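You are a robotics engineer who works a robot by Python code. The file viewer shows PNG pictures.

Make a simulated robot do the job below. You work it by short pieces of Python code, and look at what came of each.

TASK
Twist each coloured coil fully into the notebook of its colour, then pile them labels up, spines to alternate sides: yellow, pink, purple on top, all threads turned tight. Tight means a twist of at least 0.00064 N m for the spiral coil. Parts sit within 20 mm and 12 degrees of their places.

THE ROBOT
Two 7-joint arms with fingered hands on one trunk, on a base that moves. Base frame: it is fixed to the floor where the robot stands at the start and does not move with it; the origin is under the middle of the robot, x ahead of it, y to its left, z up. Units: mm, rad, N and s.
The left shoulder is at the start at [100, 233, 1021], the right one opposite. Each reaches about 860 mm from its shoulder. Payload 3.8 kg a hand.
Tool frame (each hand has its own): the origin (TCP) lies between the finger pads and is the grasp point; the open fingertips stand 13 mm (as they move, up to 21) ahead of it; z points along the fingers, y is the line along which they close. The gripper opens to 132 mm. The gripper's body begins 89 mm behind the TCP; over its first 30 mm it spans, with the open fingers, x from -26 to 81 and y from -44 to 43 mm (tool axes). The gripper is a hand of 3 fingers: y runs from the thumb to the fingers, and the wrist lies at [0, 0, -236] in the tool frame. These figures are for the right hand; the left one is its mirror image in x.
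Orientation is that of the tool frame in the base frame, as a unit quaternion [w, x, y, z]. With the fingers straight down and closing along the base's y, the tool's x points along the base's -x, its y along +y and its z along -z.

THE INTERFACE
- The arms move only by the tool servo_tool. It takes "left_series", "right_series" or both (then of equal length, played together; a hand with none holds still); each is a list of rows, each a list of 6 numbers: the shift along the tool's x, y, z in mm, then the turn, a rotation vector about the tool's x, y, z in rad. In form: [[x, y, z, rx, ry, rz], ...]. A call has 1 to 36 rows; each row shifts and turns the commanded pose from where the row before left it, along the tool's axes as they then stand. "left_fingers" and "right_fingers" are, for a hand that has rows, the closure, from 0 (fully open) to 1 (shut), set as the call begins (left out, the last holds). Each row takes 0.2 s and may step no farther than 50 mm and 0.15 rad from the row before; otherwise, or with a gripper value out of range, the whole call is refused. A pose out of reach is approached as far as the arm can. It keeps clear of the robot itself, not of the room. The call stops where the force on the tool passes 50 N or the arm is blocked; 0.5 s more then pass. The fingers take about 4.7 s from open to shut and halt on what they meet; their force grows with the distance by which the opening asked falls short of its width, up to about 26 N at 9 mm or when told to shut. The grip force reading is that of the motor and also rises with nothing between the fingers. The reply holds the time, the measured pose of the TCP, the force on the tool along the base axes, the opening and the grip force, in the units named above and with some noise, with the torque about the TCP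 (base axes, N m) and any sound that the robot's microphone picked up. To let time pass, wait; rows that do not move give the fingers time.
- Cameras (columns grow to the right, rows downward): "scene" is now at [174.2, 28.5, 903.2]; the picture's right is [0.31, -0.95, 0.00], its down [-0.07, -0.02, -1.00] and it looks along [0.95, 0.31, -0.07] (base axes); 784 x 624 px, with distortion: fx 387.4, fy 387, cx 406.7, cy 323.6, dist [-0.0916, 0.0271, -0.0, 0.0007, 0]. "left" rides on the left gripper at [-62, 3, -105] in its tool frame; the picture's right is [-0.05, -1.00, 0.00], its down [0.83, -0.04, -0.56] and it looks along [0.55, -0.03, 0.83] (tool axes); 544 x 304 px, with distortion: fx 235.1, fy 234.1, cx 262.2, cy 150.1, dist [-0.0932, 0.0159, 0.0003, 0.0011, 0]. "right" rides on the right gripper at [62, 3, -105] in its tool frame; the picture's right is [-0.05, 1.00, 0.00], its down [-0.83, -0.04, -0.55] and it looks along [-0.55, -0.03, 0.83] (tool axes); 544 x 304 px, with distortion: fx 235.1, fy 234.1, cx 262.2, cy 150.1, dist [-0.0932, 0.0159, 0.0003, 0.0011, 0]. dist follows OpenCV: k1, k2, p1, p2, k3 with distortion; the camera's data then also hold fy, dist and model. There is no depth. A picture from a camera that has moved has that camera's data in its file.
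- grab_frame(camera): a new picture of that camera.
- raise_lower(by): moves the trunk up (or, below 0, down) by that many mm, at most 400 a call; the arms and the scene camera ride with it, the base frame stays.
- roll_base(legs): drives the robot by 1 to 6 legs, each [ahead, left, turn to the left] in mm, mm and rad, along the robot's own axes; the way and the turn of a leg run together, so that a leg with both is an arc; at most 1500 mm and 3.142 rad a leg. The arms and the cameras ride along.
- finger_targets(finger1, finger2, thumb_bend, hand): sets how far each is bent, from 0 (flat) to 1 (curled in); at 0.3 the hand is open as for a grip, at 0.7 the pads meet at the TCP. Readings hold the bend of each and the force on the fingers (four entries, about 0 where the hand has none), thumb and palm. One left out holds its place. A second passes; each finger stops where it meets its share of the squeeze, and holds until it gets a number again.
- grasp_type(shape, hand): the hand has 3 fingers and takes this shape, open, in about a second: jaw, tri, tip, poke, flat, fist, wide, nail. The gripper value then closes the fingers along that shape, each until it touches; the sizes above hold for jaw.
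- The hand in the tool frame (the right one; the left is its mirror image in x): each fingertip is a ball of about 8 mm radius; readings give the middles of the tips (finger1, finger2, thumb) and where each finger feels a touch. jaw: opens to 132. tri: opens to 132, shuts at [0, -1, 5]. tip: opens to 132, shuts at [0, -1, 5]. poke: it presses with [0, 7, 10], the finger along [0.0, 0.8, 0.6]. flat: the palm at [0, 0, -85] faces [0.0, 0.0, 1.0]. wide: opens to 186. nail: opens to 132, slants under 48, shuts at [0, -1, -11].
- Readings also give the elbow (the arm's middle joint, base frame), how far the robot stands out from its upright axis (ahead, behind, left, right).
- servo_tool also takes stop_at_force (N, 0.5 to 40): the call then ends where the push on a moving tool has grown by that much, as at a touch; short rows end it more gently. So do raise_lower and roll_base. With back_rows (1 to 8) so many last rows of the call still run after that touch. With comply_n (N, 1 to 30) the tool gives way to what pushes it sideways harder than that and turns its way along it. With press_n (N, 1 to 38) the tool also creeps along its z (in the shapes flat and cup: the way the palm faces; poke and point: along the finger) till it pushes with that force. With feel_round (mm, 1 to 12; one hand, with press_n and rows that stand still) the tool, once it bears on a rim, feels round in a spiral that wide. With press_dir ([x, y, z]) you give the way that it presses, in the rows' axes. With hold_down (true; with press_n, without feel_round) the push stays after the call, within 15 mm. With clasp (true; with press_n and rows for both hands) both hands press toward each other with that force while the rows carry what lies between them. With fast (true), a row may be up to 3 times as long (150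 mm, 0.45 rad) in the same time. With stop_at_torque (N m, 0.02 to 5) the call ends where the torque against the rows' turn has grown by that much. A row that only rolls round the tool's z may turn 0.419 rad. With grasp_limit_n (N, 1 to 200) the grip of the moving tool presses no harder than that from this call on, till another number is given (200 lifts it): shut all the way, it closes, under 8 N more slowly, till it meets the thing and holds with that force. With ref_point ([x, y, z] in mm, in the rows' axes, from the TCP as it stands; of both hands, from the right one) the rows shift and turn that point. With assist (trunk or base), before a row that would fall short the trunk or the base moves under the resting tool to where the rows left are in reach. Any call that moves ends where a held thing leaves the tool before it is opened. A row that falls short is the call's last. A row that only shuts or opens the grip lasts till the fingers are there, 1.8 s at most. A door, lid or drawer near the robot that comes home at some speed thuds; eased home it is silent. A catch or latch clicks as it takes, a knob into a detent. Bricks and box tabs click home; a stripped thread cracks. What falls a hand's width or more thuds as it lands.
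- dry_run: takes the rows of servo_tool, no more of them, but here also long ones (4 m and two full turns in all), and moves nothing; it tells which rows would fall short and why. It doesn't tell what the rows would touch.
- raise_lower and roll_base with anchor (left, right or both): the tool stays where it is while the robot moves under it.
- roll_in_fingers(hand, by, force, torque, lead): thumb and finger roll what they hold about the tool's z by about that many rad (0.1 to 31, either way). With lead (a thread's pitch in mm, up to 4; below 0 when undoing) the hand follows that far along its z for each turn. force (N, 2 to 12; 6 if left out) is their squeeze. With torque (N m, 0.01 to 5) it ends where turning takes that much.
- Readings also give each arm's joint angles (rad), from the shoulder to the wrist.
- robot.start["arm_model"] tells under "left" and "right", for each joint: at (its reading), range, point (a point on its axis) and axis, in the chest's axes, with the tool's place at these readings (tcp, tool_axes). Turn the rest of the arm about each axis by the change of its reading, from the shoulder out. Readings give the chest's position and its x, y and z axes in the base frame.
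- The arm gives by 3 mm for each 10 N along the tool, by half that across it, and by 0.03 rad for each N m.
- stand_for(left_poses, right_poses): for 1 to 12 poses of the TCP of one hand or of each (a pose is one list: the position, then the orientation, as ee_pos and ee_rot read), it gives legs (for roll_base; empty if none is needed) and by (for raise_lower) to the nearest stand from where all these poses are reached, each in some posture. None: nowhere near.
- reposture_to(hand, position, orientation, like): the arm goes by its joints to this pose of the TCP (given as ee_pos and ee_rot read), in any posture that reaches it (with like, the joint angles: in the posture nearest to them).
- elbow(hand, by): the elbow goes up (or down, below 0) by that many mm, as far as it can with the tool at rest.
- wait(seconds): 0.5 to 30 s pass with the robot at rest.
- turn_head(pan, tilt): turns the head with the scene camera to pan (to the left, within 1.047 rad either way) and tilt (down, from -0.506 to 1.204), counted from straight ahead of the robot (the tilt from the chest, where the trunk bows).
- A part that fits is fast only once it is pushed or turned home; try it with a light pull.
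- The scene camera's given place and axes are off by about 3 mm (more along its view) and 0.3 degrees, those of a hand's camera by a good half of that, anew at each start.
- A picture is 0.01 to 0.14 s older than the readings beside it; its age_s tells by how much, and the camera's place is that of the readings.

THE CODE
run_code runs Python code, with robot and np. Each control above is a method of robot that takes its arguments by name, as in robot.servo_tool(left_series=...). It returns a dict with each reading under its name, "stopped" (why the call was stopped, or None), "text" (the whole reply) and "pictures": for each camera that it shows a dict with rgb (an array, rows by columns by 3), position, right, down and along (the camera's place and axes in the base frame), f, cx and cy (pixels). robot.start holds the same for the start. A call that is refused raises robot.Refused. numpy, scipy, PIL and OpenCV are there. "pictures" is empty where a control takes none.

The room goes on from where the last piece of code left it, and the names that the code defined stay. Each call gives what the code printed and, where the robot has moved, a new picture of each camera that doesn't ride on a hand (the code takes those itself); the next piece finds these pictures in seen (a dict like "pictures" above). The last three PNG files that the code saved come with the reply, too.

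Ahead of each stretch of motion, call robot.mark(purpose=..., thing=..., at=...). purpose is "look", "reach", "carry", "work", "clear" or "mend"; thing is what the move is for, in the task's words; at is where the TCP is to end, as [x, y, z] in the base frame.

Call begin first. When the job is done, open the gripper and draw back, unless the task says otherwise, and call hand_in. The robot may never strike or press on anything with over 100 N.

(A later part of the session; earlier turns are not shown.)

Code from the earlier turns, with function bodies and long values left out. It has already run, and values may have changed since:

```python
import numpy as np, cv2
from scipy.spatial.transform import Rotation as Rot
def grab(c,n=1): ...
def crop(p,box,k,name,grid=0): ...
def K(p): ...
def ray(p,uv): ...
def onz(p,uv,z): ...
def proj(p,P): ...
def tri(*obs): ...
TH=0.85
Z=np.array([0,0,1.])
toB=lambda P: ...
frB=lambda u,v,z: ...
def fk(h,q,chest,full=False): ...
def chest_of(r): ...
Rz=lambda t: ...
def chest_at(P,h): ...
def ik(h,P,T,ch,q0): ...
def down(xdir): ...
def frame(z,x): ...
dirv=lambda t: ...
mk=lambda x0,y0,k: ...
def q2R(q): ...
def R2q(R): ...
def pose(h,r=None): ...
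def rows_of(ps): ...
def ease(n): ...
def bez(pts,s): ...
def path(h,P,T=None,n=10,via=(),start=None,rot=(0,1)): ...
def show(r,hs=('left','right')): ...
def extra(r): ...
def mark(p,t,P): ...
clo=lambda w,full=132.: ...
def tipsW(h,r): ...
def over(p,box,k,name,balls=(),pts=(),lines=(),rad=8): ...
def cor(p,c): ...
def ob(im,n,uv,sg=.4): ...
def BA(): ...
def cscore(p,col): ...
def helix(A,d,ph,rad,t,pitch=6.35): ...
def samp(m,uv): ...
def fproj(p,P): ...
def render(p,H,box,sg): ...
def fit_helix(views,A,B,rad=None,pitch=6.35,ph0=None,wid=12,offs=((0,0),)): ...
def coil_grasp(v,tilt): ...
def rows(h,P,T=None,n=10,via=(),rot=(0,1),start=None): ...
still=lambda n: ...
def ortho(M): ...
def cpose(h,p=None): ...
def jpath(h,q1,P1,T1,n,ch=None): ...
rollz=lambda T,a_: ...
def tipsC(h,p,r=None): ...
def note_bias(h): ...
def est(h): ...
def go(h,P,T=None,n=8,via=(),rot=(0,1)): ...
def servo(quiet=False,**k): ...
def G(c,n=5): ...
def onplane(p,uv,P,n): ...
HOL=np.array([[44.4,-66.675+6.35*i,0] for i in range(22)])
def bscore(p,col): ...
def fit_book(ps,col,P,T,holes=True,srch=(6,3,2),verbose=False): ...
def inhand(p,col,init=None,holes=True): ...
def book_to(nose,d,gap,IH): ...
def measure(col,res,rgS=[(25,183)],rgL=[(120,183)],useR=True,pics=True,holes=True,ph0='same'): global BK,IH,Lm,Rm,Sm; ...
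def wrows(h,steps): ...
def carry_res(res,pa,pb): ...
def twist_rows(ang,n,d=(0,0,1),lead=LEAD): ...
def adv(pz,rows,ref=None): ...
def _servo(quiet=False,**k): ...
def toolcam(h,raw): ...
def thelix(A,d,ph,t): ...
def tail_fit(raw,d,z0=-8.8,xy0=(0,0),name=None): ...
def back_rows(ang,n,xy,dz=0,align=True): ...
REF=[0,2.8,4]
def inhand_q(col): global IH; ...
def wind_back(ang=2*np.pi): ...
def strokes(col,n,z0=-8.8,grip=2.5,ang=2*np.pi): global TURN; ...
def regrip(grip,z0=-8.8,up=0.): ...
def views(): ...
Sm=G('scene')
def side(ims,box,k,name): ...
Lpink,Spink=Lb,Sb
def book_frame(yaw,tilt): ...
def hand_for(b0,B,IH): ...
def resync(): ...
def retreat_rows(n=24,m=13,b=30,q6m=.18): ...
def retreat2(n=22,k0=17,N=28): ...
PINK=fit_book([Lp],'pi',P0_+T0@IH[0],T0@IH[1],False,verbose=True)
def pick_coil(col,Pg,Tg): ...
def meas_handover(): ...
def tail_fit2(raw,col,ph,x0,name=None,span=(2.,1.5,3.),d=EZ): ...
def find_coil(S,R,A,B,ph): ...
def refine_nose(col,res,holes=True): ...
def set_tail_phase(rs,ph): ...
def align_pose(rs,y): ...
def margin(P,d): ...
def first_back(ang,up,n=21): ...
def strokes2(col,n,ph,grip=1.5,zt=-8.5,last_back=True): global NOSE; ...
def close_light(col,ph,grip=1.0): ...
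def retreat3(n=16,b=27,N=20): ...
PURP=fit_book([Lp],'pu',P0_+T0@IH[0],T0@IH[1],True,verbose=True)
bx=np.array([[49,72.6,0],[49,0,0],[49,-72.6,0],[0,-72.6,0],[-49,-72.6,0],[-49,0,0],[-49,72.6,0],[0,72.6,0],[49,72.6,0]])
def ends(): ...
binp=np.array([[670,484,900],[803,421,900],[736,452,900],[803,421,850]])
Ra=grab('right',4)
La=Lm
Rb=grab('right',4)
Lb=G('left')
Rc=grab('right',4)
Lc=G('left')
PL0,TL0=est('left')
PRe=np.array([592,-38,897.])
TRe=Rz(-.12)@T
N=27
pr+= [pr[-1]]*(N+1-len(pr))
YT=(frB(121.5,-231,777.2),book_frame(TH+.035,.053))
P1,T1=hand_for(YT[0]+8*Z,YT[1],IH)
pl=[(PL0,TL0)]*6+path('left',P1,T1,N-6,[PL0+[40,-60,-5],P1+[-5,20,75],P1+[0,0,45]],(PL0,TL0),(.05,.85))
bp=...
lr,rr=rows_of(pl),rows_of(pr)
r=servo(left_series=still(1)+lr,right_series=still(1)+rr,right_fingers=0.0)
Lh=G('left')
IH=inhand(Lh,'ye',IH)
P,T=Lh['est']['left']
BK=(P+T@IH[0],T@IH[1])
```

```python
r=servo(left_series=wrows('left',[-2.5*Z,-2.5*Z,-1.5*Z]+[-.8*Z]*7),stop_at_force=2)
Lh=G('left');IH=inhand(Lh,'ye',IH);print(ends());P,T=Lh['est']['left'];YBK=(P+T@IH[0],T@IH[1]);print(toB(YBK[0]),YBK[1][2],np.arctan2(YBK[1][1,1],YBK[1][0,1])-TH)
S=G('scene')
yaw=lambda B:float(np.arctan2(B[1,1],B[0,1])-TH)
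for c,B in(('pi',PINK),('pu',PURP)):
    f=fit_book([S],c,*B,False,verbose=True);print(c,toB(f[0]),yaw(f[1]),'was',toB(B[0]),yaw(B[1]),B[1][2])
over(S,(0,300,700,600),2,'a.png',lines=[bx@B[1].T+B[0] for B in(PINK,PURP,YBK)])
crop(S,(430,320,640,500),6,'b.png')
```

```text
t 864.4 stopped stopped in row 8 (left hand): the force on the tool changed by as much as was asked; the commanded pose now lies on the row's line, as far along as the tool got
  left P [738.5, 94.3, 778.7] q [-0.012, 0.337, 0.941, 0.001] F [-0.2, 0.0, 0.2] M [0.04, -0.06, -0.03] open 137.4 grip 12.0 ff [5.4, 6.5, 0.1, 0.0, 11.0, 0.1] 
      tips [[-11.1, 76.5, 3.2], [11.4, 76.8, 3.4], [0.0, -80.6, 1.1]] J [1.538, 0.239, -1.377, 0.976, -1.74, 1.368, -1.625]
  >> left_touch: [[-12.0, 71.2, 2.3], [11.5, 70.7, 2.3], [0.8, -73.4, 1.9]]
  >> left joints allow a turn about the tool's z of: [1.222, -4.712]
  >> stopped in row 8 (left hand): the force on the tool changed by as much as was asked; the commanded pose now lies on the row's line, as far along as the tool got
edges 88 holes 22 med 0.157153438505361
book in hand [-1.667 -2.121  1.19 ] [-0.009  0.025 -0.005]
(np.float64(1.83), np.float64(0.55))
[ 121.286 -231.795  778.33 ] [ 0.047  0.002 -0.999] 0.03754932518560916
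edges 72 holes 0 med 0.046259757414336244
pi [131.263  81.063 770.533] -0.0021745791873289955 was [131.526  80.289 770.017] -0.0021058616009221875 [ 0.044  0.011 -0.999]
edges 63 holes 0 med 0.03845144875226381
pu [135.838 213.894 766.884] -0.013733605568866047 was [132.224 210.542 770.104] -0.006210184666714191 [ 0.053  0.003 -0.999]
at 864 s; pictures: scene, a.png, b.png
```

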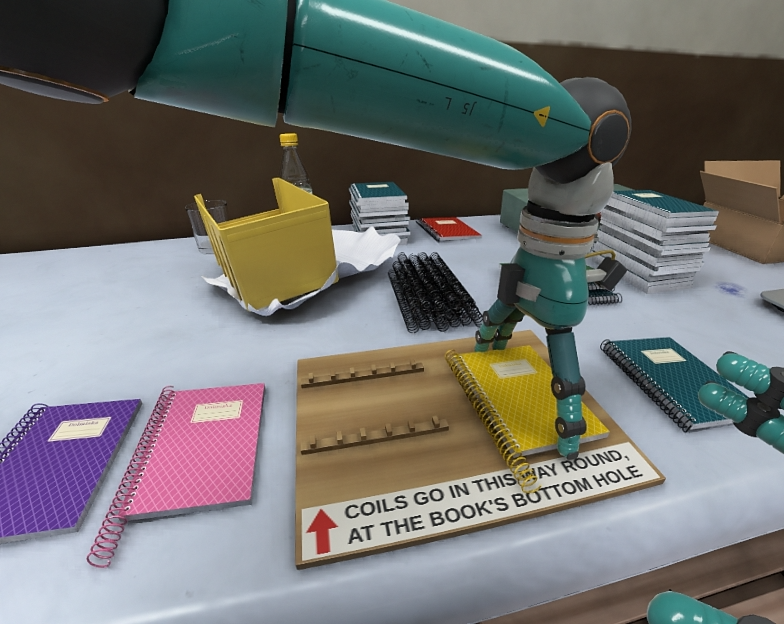

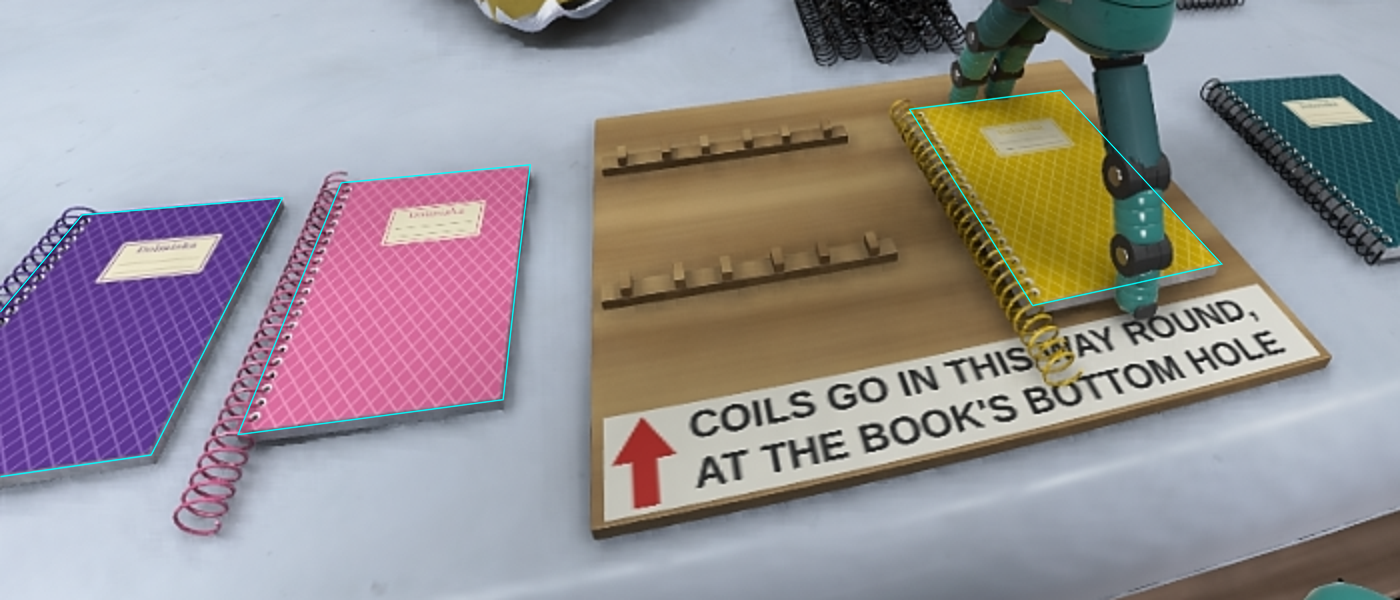

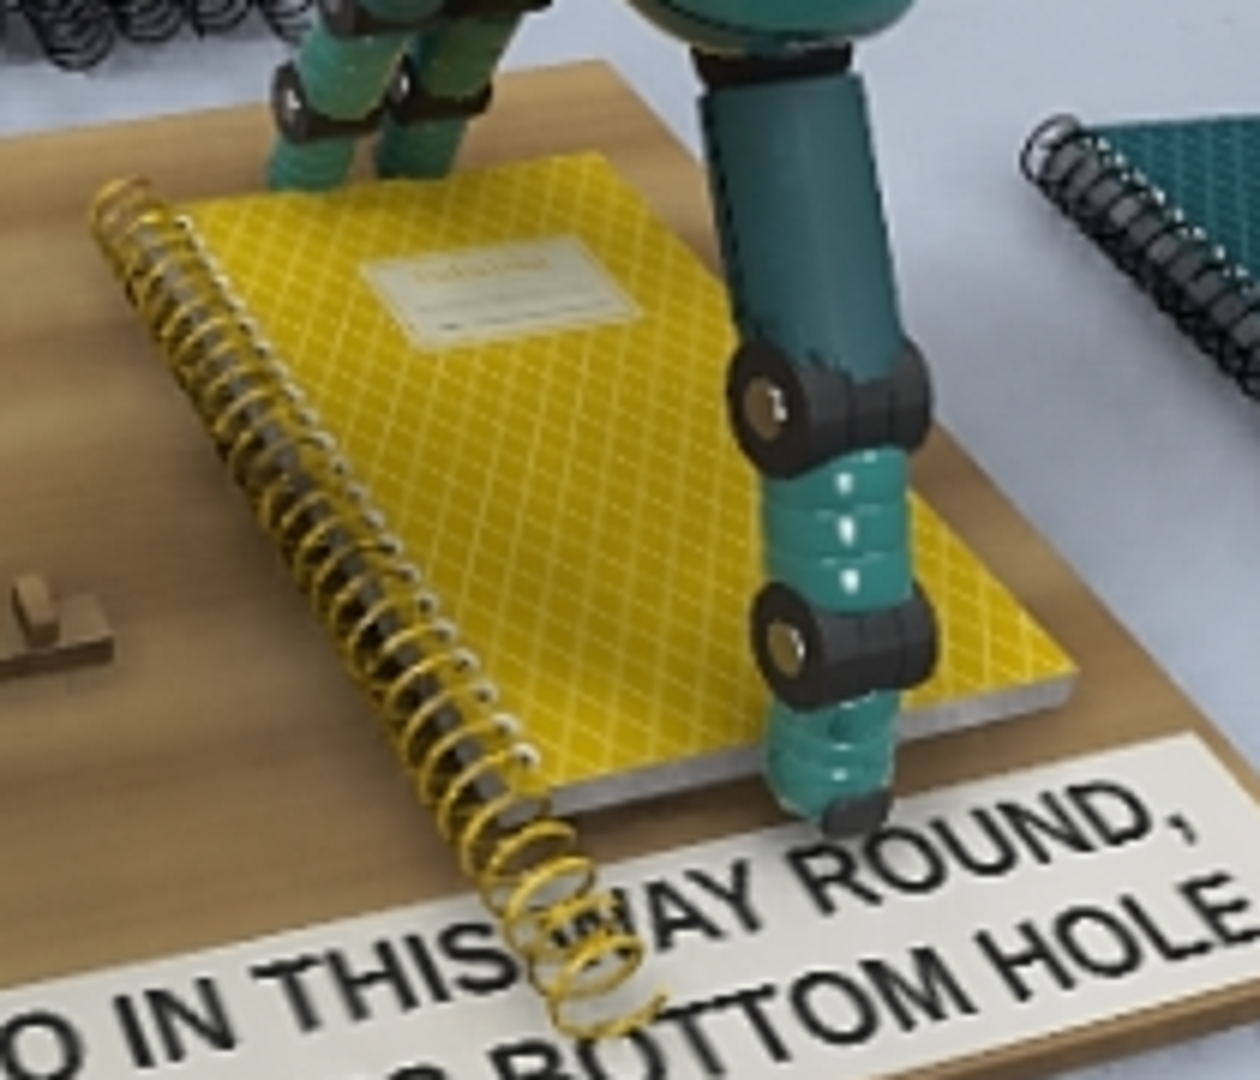

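```python
Tb=book_frame(TH-.002,.044)@Rot.from_rotvec([-.008,0,0]).as_matrix();Pb=PINK[0]+Tb@[1.5,.5,-.5]
P0=est('left')[0];Ph=Pb+14*Z
lr=still(1)+go('left',Ph,Tb,20,via=[P0+[0,0,40],P0+[0,0,70],Ph+[0,0,70],Ph+[0,0,30]],rot=(.15,.85))
print(np.array([toB(p) for p,_ in path('left',Ph,Tb,20,[P0+[0,0,40],P0+[0,0,70],Ph+[0,0,70],Ph+[0,0,30]],est('left'))]).round(0).T)
t=robot.dry_run(left_series=lr)['text'];print(t);assert t.startswith('every')
mark('reach','pink notebook',Pb)
r=servo(left_series=lr,left_fingers=clo(155,186))
Lh=G('left');P,T=Lh['est']['left']
IHh=inhand(Lh,'pi',(T.T@(PINK[0]-P),T.T@PINK[1]));PB=(P+T@IHh[0],T@IHh[1]);print(toB(PB[0]),yaw(PB[1]),PB[1][2])
over(Lh,(0,0,544,304),3,'a.png',lines=[bx@PB[1].T+PB[0]],balls=(np.array(r['left_fingertips'])+[0,0,14])@T.T+P,rad=7)
SY=G('scene');over(SY,(430,320,640,500),6,'b.png',lines=[bx@YBK[1].T+YBK[0]])
```

```text
[[ 123.  123.  123.  123.  123.  124.  124.  125.  126.  127.  128.  129.  130.  131.  131.  132.  132.  132.  132.  132.  132.]
 [-230. -230. -230. -229. -225. -216. -200. -176. -146. -111.  -74.  -37.   -3.   27.   51.   68.   77.   81.   82.   82.   82.]
 [ 780.  781.  786.  793.  802.  812.  820.  827.  833.  836.  837.  836.  833.  827.  820.  812.  804.  796.  790.  786.  785.]]
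every row is in reach
left fingertips at the last pose, as now bent (base frame): [[571.0, 357.0, 782.0], [553.0, 373.0, 782.0], [458.0, 248.0, 784.0]]
t 869.8 stopped None
  left P [511.2, 307.9, 784.3] q [-0.02, 0.354, 0.935, 0.011] F [0.1, 0.1, -0.6] M [0.04, 0.02, 0.01] open 153.3 grip 0.1 ff [0.1, 0.1, 0.1, 0.1, 0.0, 0.1] 
      tips [[-12.6, 85.2, -1.4], [12.0, 85.2, -1.7], [0.4, -86.7, -3.3]] J [1.257, 1.175, -1.389, 1.995, -1.854, 1.279, -1.574]
  >> left joints allow a turn about the tool's z of: [1.396, -4.712]
edges 96 holes 20 med 0.14443362951679511
book in hand [-1.985 -2.368 14.508] [ 0.004  0.002 -0.002]
[130.422  80.399 770.118] -0.0017006115031277247 [ 0.047  0.003 -0.999]
at 870 s; pictures: scene, a.png, b.png
```

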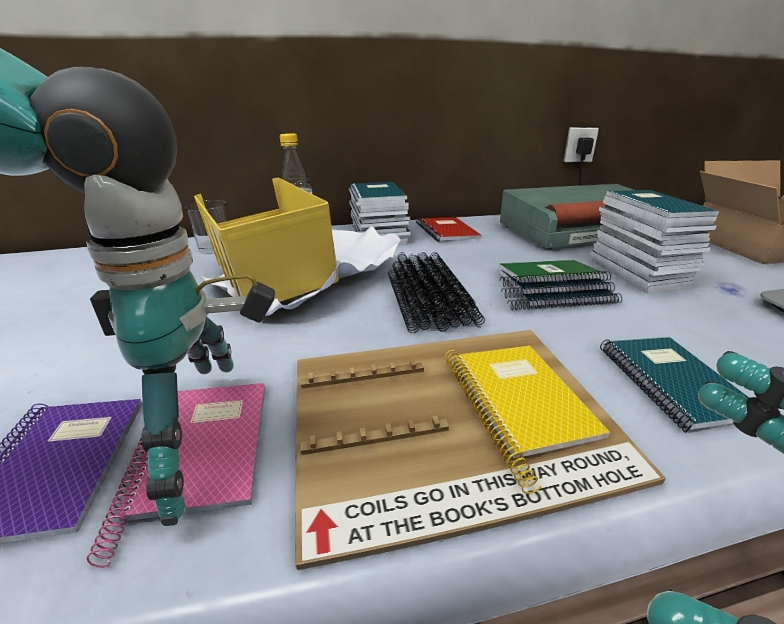

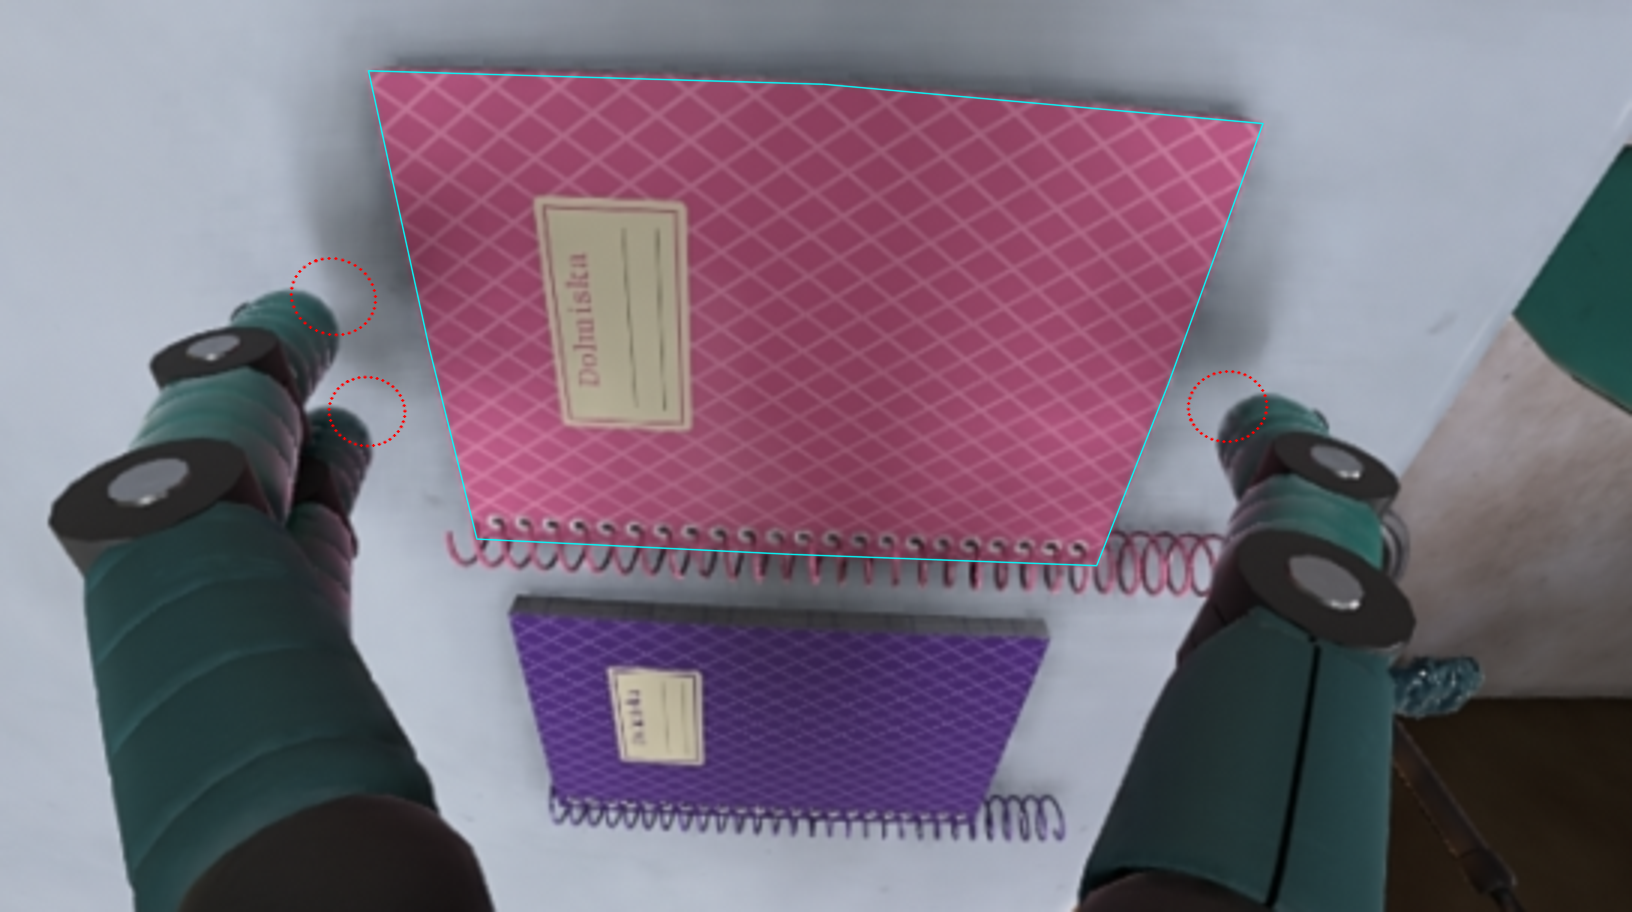

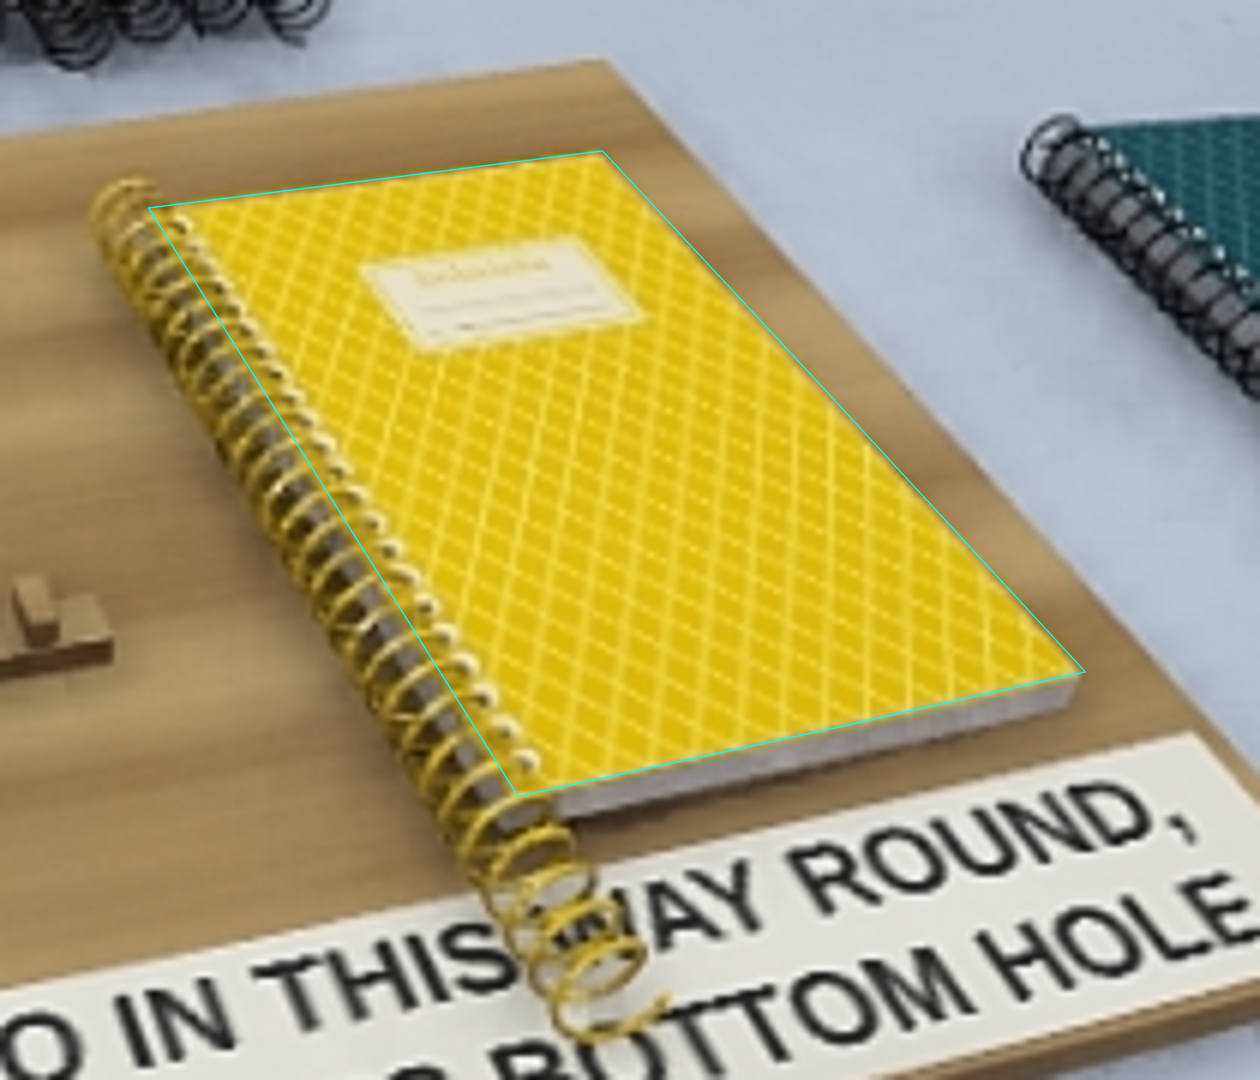

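```python
P1,T1=hand_for(*PB,(np.array([-2.2,-2.1,.6]),Rot.from_rotvec([.012,0,-.003]).as_matrix()))
r=servo(True,left_series=go('left',P1,T1,5),left_fingers=clo(150,186));print(r['left_finger forces'],r['left_wrist_force'])
assert max(r['left_finger forces'])<2
r=servo(left_series=still(4),left_fingers=clo(130,186),grasp_limit_n=10)
Lh=G('left');P,T=Lh['est']['left']
IH=inhand(Lh,'pi',(T.T@(PB[0]-P),T.T@PB[1]));print(ends())
side([Lpink,Lh],(130,165,190,225),9,'a.png')
# plan the carry with the half turn
YF=(frB(121.2,-231.4,777.9),book_frame(TH+.037,.045))
PT=(YF[0]+YF[1]@[-7.0,0,-7.2],YF[1]@Rz(np.pi))
P1,T1=hand_for(PT[0]+12*Z,PT[1],IH);P0,T0=est('left')
def turn_path(P0,T0,P1,T1,n,via,ang,rot):
    w=Rot.from_matrix((Rz(ang)@T0).T@T1).as_rotvec();o=[]
    for i,s_ in enumerate(ease(n)):
        t=np.clip((i/n-rot[0])/(rot[1]-rot[0]),0,1);a=.15
        f=(t*t/(2*a) if t<a else (1-a)-(1-t)**2/(2*a) if t>1-a else t-a/2)/(1-a)
        o.append((bez([P0,*via,P1],s_),Rz(ang*f)@T0@Rot.from_rotvec(w*f).as_matrix()))
    return o
ps=turn_path(P0,T0,P1,T1,35,[P0+[0,0,70],P0+[0,0,80],P1+[0,0,60],P1+[0,0,50]],np.pi,(.12,.88))
bp=np.array([[x,y,7.2] for x in(-49,49) for y in(-72.6,72.6)]+[[51,-106,11.6],[51,79,11.6]])
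for a,ta in ps[::2]:
    Bx=np.array([toB(x) for x in bp@ta.T+a]);print(toB(a).round(0),round(yaw(ta),2),'u',Bx[:,0].min().round(0),Bx[:,0].max().round(0),'zmin',Bx[:,2].min().round(0))
lr=rows_of(ps);print(np.abs(np.array(lr)).max(0));print(robot.dry_run(left_series=lr)['text'])
Pr,Tr=est('right');print([toB(x).round(0) for x in np.array(r['right_fingertips'])@Tr.T+Pr])
```

```text
[0.1, 0.0, 0.0, 0.1, 0.0, 0.1] [-0.3, -0.7, -0.1]
t 872.7 stopped None
  left P [510.4, 309.0, 771.8] q [-0.02, 0.354, 0.935, 0.011] F [-0.4, -1.4, 0.9] M [-0.01, 0.03, -0.03] open 138.9 grip 10.0 ff [4.4, 5.7, 0.2, 0.0, 10.2, 0.0] 
      tips [[-12.1, 76.9, 3.5], [12.1, 77.2, 2.9], [-0.1, -80.4, 1.1]] J [1.236, 1.157, -1.398, 1.974, -1.878, 1.26, -1.576]
  >> left_mean force: [-0.09, 0.37, 0.98]
  >> left_touch: [[-11.4, 70.4, 3.5], [12.4, 70.0, 2.9], [0.5, -74.2, 2.2]]
  >> right_mean force: [-0.06, 0.16, 0.02]
  >> left joints allow a turn about the tool's z of: [1.396, -5.061]
edges 89 holes 22 med 0.14853272691186703
book in hand [-1.438 -1.691  1.357] [ 0.001  0.001 -0.002]
(np.float64(1.31), np.float64(1.4))
[133.  82. 771.] -0.0 u 27.0 212.0 zmin 761.0
[133.  82. 775.] -0.0 u 27.0 212.0 zmin 765.0
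[133.  82. 785.] -0.0 u 27.0 212.0 zmin 775.0
[132.  80. 799.] 0.05 u 24.0 209.0 zmin 789.0
[132.  73. 813.] 0.25 u 17.0 215.0 zmin 803.0
[132.  57. 825.] 0.53 u 14.0 219.0 zmin 815.0
[130.  30. 835.] 0.81 u 20.0 216.0 zmin 824.0
[129.  -5. 841.] 1.09 u 35.0 206.0 zmin 830.0
[127. -46. 845.] 1.37 u 57.0 190.0 zmin 834.0
[126. -90. 847.] 1.66 u 68.0 181.0 zmin 835.0
[ 124. -133.  847.] 1.94 u 48.0 196.0 zmin 835.0
[ 123. -171.  845.] 2.22 u 34.0 206.0 zmin 832.0
[ 121. -202.  840.] -3.78 u 28.0 209.0 zmin 827.0
[ 120. -224.  833.] -3.5 u 29.0 206.0 zmin 819.0
[ 120. -235.  823.] -3.25 u 36.0 220.0 zmin 809.0
[ 120. -239.  813.] -3.12 u 42.0 227.0 zmin 799.0
[ 120. -240.  804.] -3.11 u 43.0 228.0 zmin 790.0
[ 120. -240.  799.] -3.11 u 43.0 228.0 zmin 785.0
[10.846 22.086  7.34   0.005  0.004  0.141]
every row is in reach
left fingertips at the last pose, as now bent (base frame): [[686.0, 33.0, 794.0], [705.0, 18.0, 793.0], [795.0, 147.0, 796.0]]
[array([ -26., -264.,  913.]), array([ -23., -264.,  889.]), array([-117., -145.,  896.])]
at 873 s; pictures: scene, a.png
```

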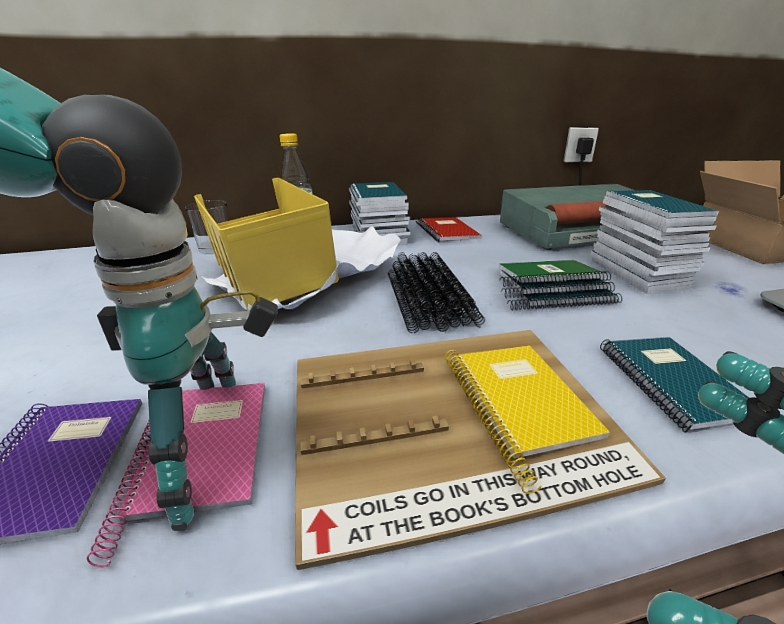

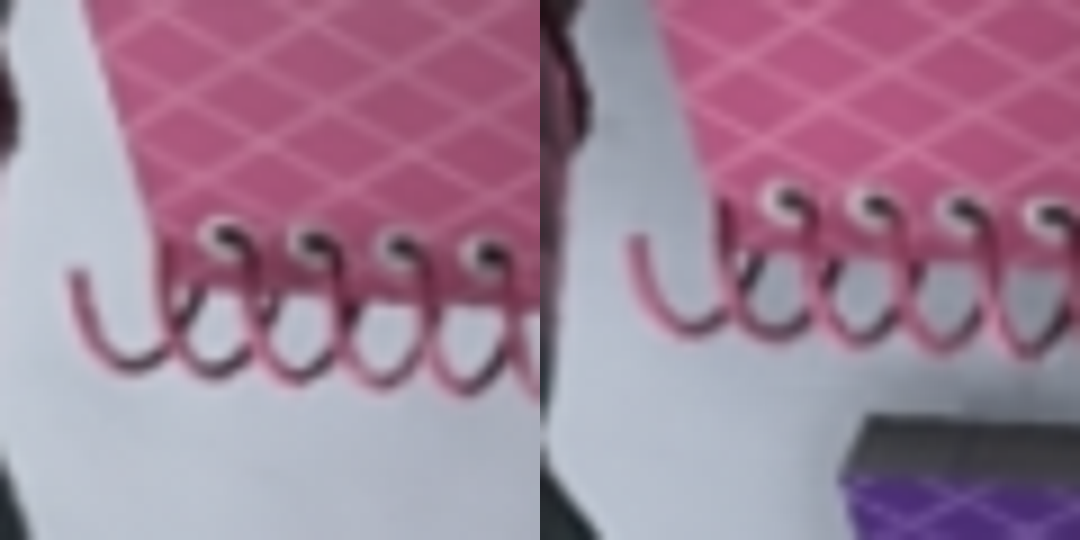

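```python
mark('carry','pink notebook',P1-12*Z)
r=servo(left_series=lr)
Lh=G('left');S=G('scene');P,T=Lh['est']['left'];IH=inhand(Lh,'pi',IH);print(ends());BK=(P+T@IH[0],T@IH[1])
print('pink in yellow frame',YF[1].T@(BK[0]-YF[0]),Rot.from_matrix(PT[1].T@BK[1]).as_rotvec())
over(Lh,(0,0,544,304),3,'a.png',lines=[bx@B[1].T+B[0] for B in(BK,YF)])
over(S,(430,310,660,500),6,'b.png',lines=[bx@B[1].T+B[0] for B in(BK,YF)])
```

```text
t 880.1 stopped None
  left P [744.2, 84.2, 795.0] q [-0.012, 0.941, -0.337, -0.023] F [-0.2, -0.7, -1.0] M [-0.04, 0.01, 0.01] open 138.8 grip 10.2 ff [4.4, 5.6, 0.0, 0.1, 10.0, 0.0] 
      tips [[-12.1, 76.9, 3.5], [12.7, 76.8, 4.1], [-0.1, -80.4, 1.1]] J [1.504, 0.175, -1.21, 0.929, -1.892, 1.501, 1.499]
  >> left_touch: [[-12.2, 71.4, 2.6], [11.3, 71.2, 3.3], [0.4, -73.9, 2.0]]
  >> left joints allow a turn about the tool's z of: [4.538, -1.571]
edges 90 holes 22 med 0.16834744220701225
book in hand [-1.587 -1.444  1.812] [ 0.003 -0.01  -0.004]
(np.float64(1.58), np.float64(2.05))
pink in yellow frame [ -6.531  -0.155 -17.822] [ 0.01  -0.016 -0.   ]
at 880 s; pictures: scene, a.png, b.png
```

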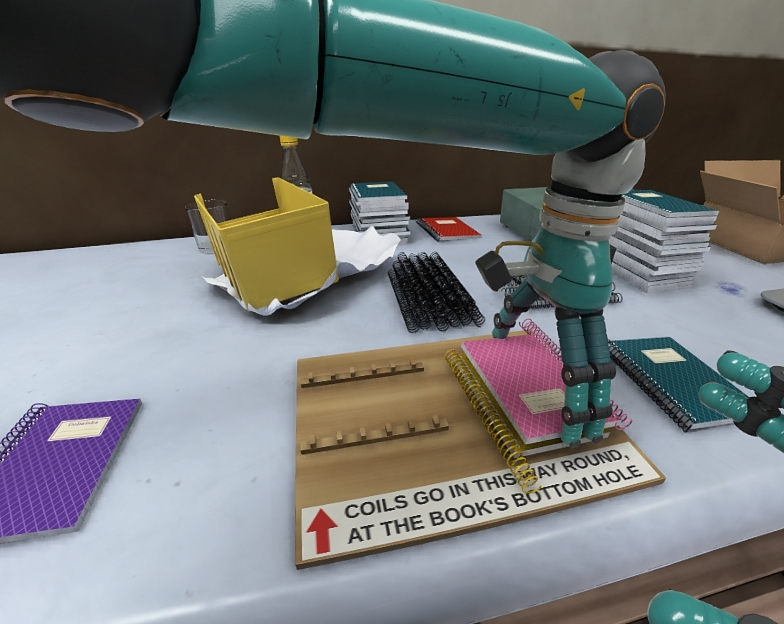

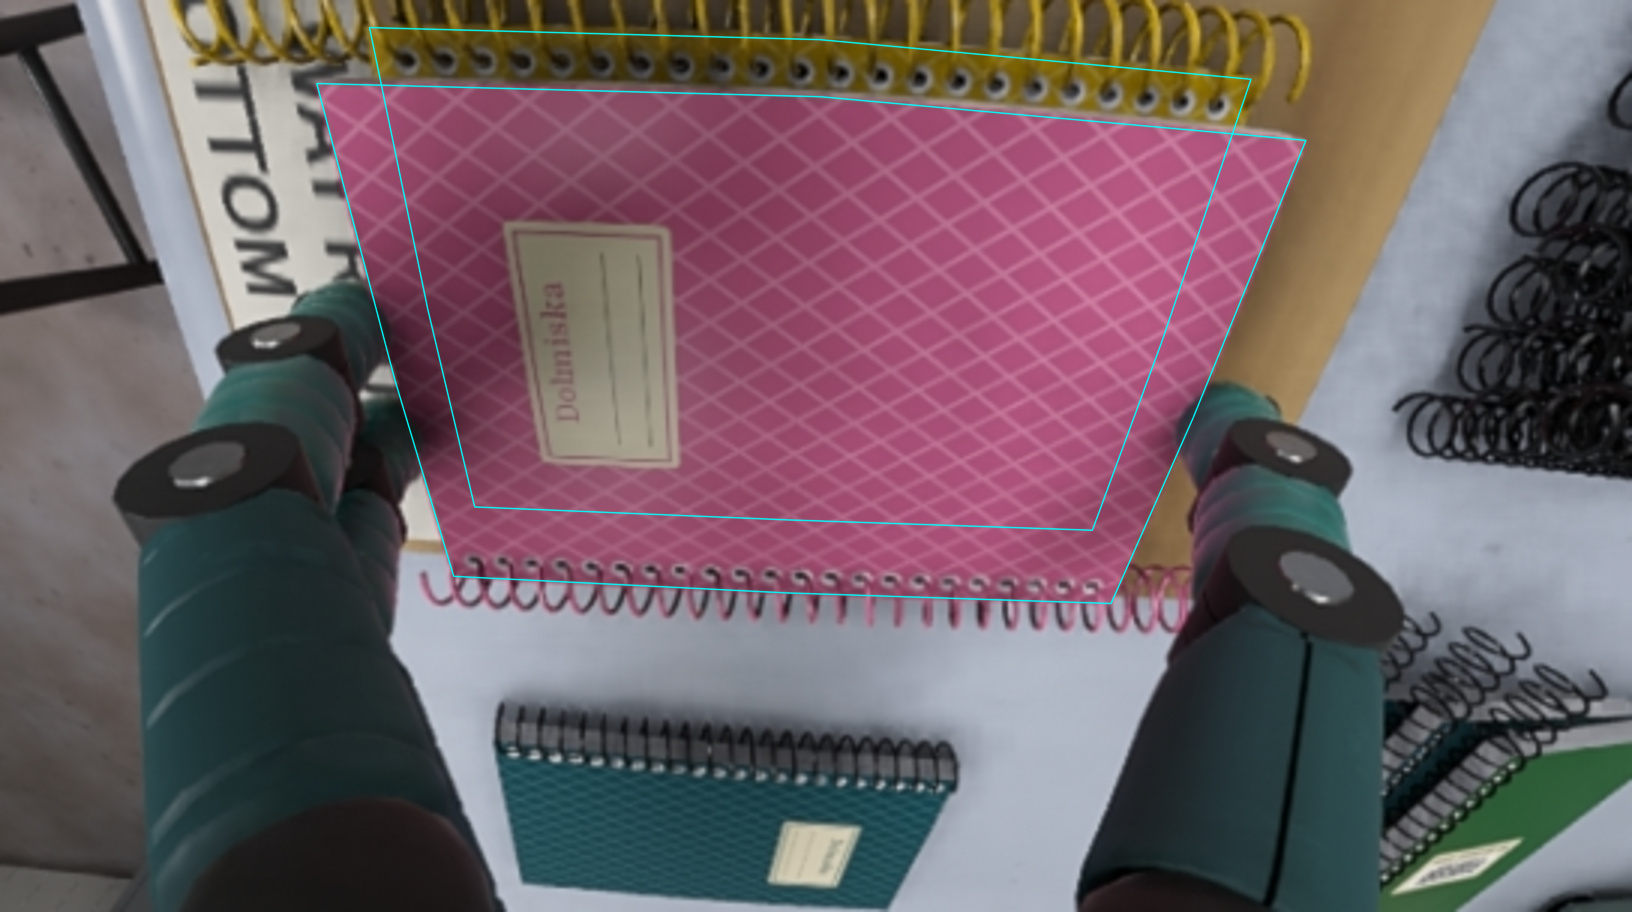

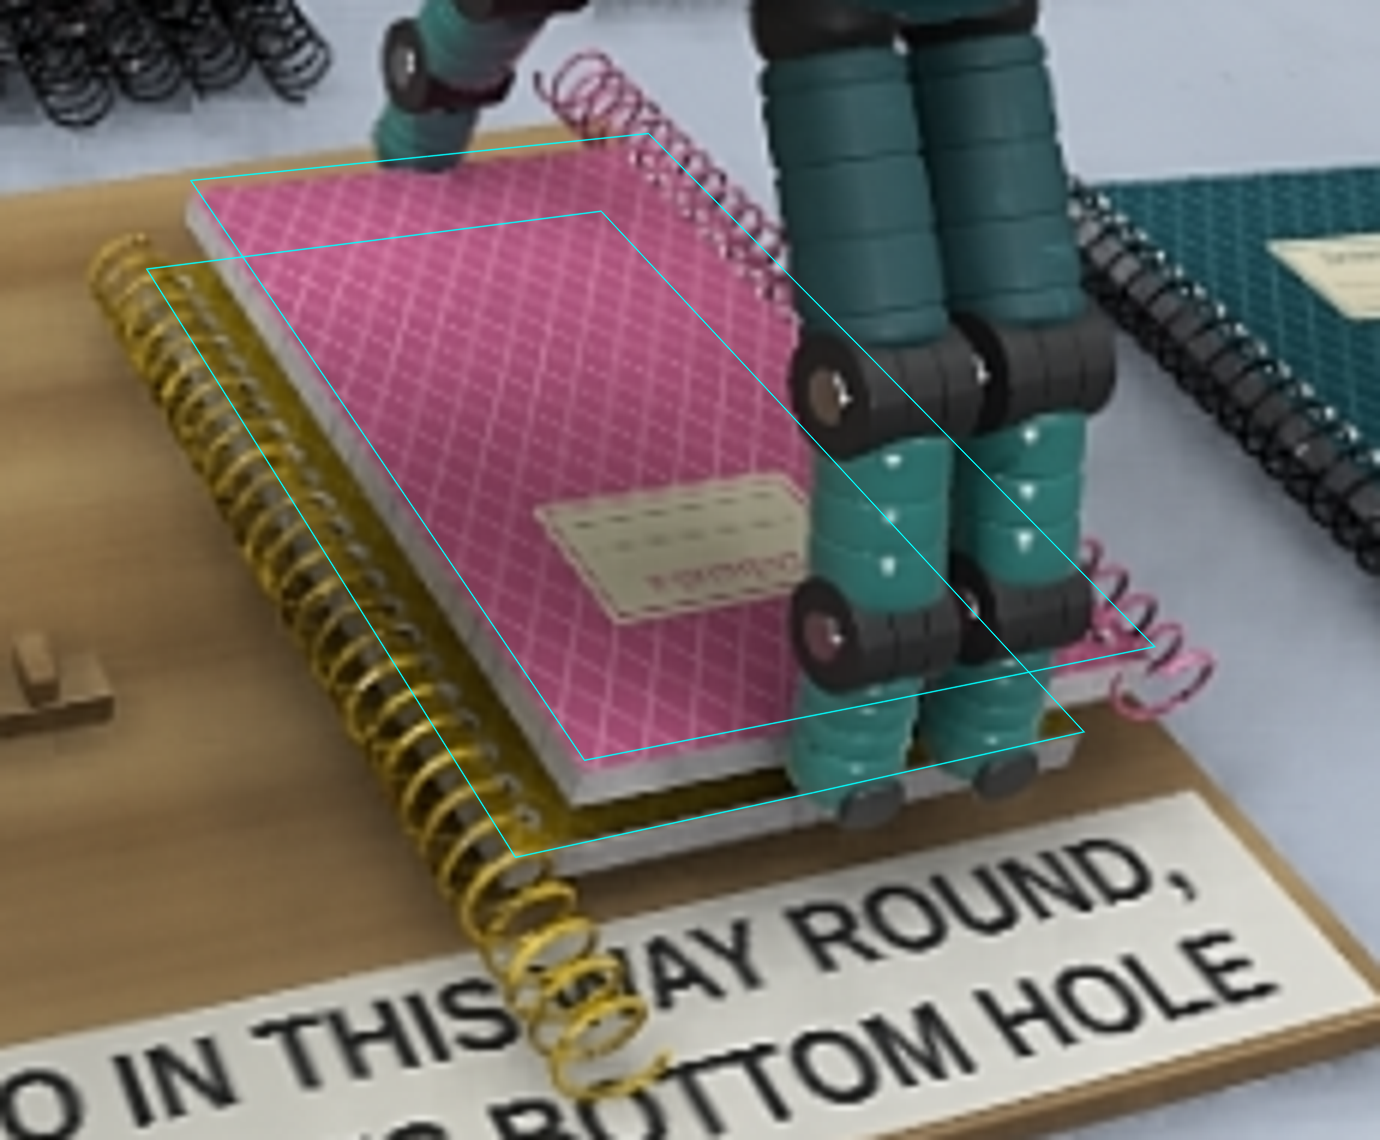

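```python
P1,T1=hand_for(PT[0]+3*Z,PT[1],IH)
lr=rows_of(path('left',P1,T1,4,(),est('left'))+[(P1-.7*k*Z,T1) for k in range(1,9)])
r=servo(left_series=lr,stop_at_force=2)
Lh=G('left');S=G('scene');P,T=Lh['est']['left'];IH=inhand(Lh,'pi',IH);print(ends());BK=(P+T@IH[0],T@IH[1])
print('pink in yellow frame',YF[1].T@(BK[0]-YF[0]),Rot.from_matrix(PT[1].T@BK[1]).as_rotvec())
over(Lh,(0,0,544,304),3,'a.png',lines=[bx@B[1].T+B[0] for B in(BK,YF)],pts=HOL@YF[1].T+YF[0])
crop(S,(430,310,660,500),6,'b.png')
```

```text
t 882.8 stopped stopped in row 11 (left hand): the force on the tool changed by as much as was asked; the commanded pose now lies on the row's line, as far along as the tool got
  left P [743.9, 85.3, 786.0] q [-0.004, 0.942, -0.336, -0.016] F [1.0, 0.5, 0.7] M [-0.03, 0.04, -0.03] open 137.2 grip 10.0 ff [4.5, 5.0, 0.1, 0.0, 9.8, 0.1] 
      tips [[-12.1, 77.5, 2.8], [12.7, 76.8, 4.1], [-0.1, -80.4, 1.1]] J [1.487, 0.178, -1.21, 0.929, -1.895, 1.477, 1.492]
  >> left_touch: [[-11.7, 71.1, 2.6], [11.0, 70.8, 3.2], [-0.1, -74.1, 1.5]]
  >> left joints allow a turn about the tool's z of: [4.363, -1.571]
  >> stopped in row 11 (left hand): the force on the tool changed by as much as was asked; the commanded pose now lies on the row's line, as far along as the tool got
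edges 89 holes 21 med 0.16467228063962214
book in hand [-1.686 -1.136  1.955] [ 0.009 -0.012 -0.004]
(np.float64(1.3), np.float64(2.61))
pink in yellow frame [-6.698 -0.912 -6.893] [ 0.006 -0.001 -0.002]
at 883 s; pictures: scene, a.png, b.png
```

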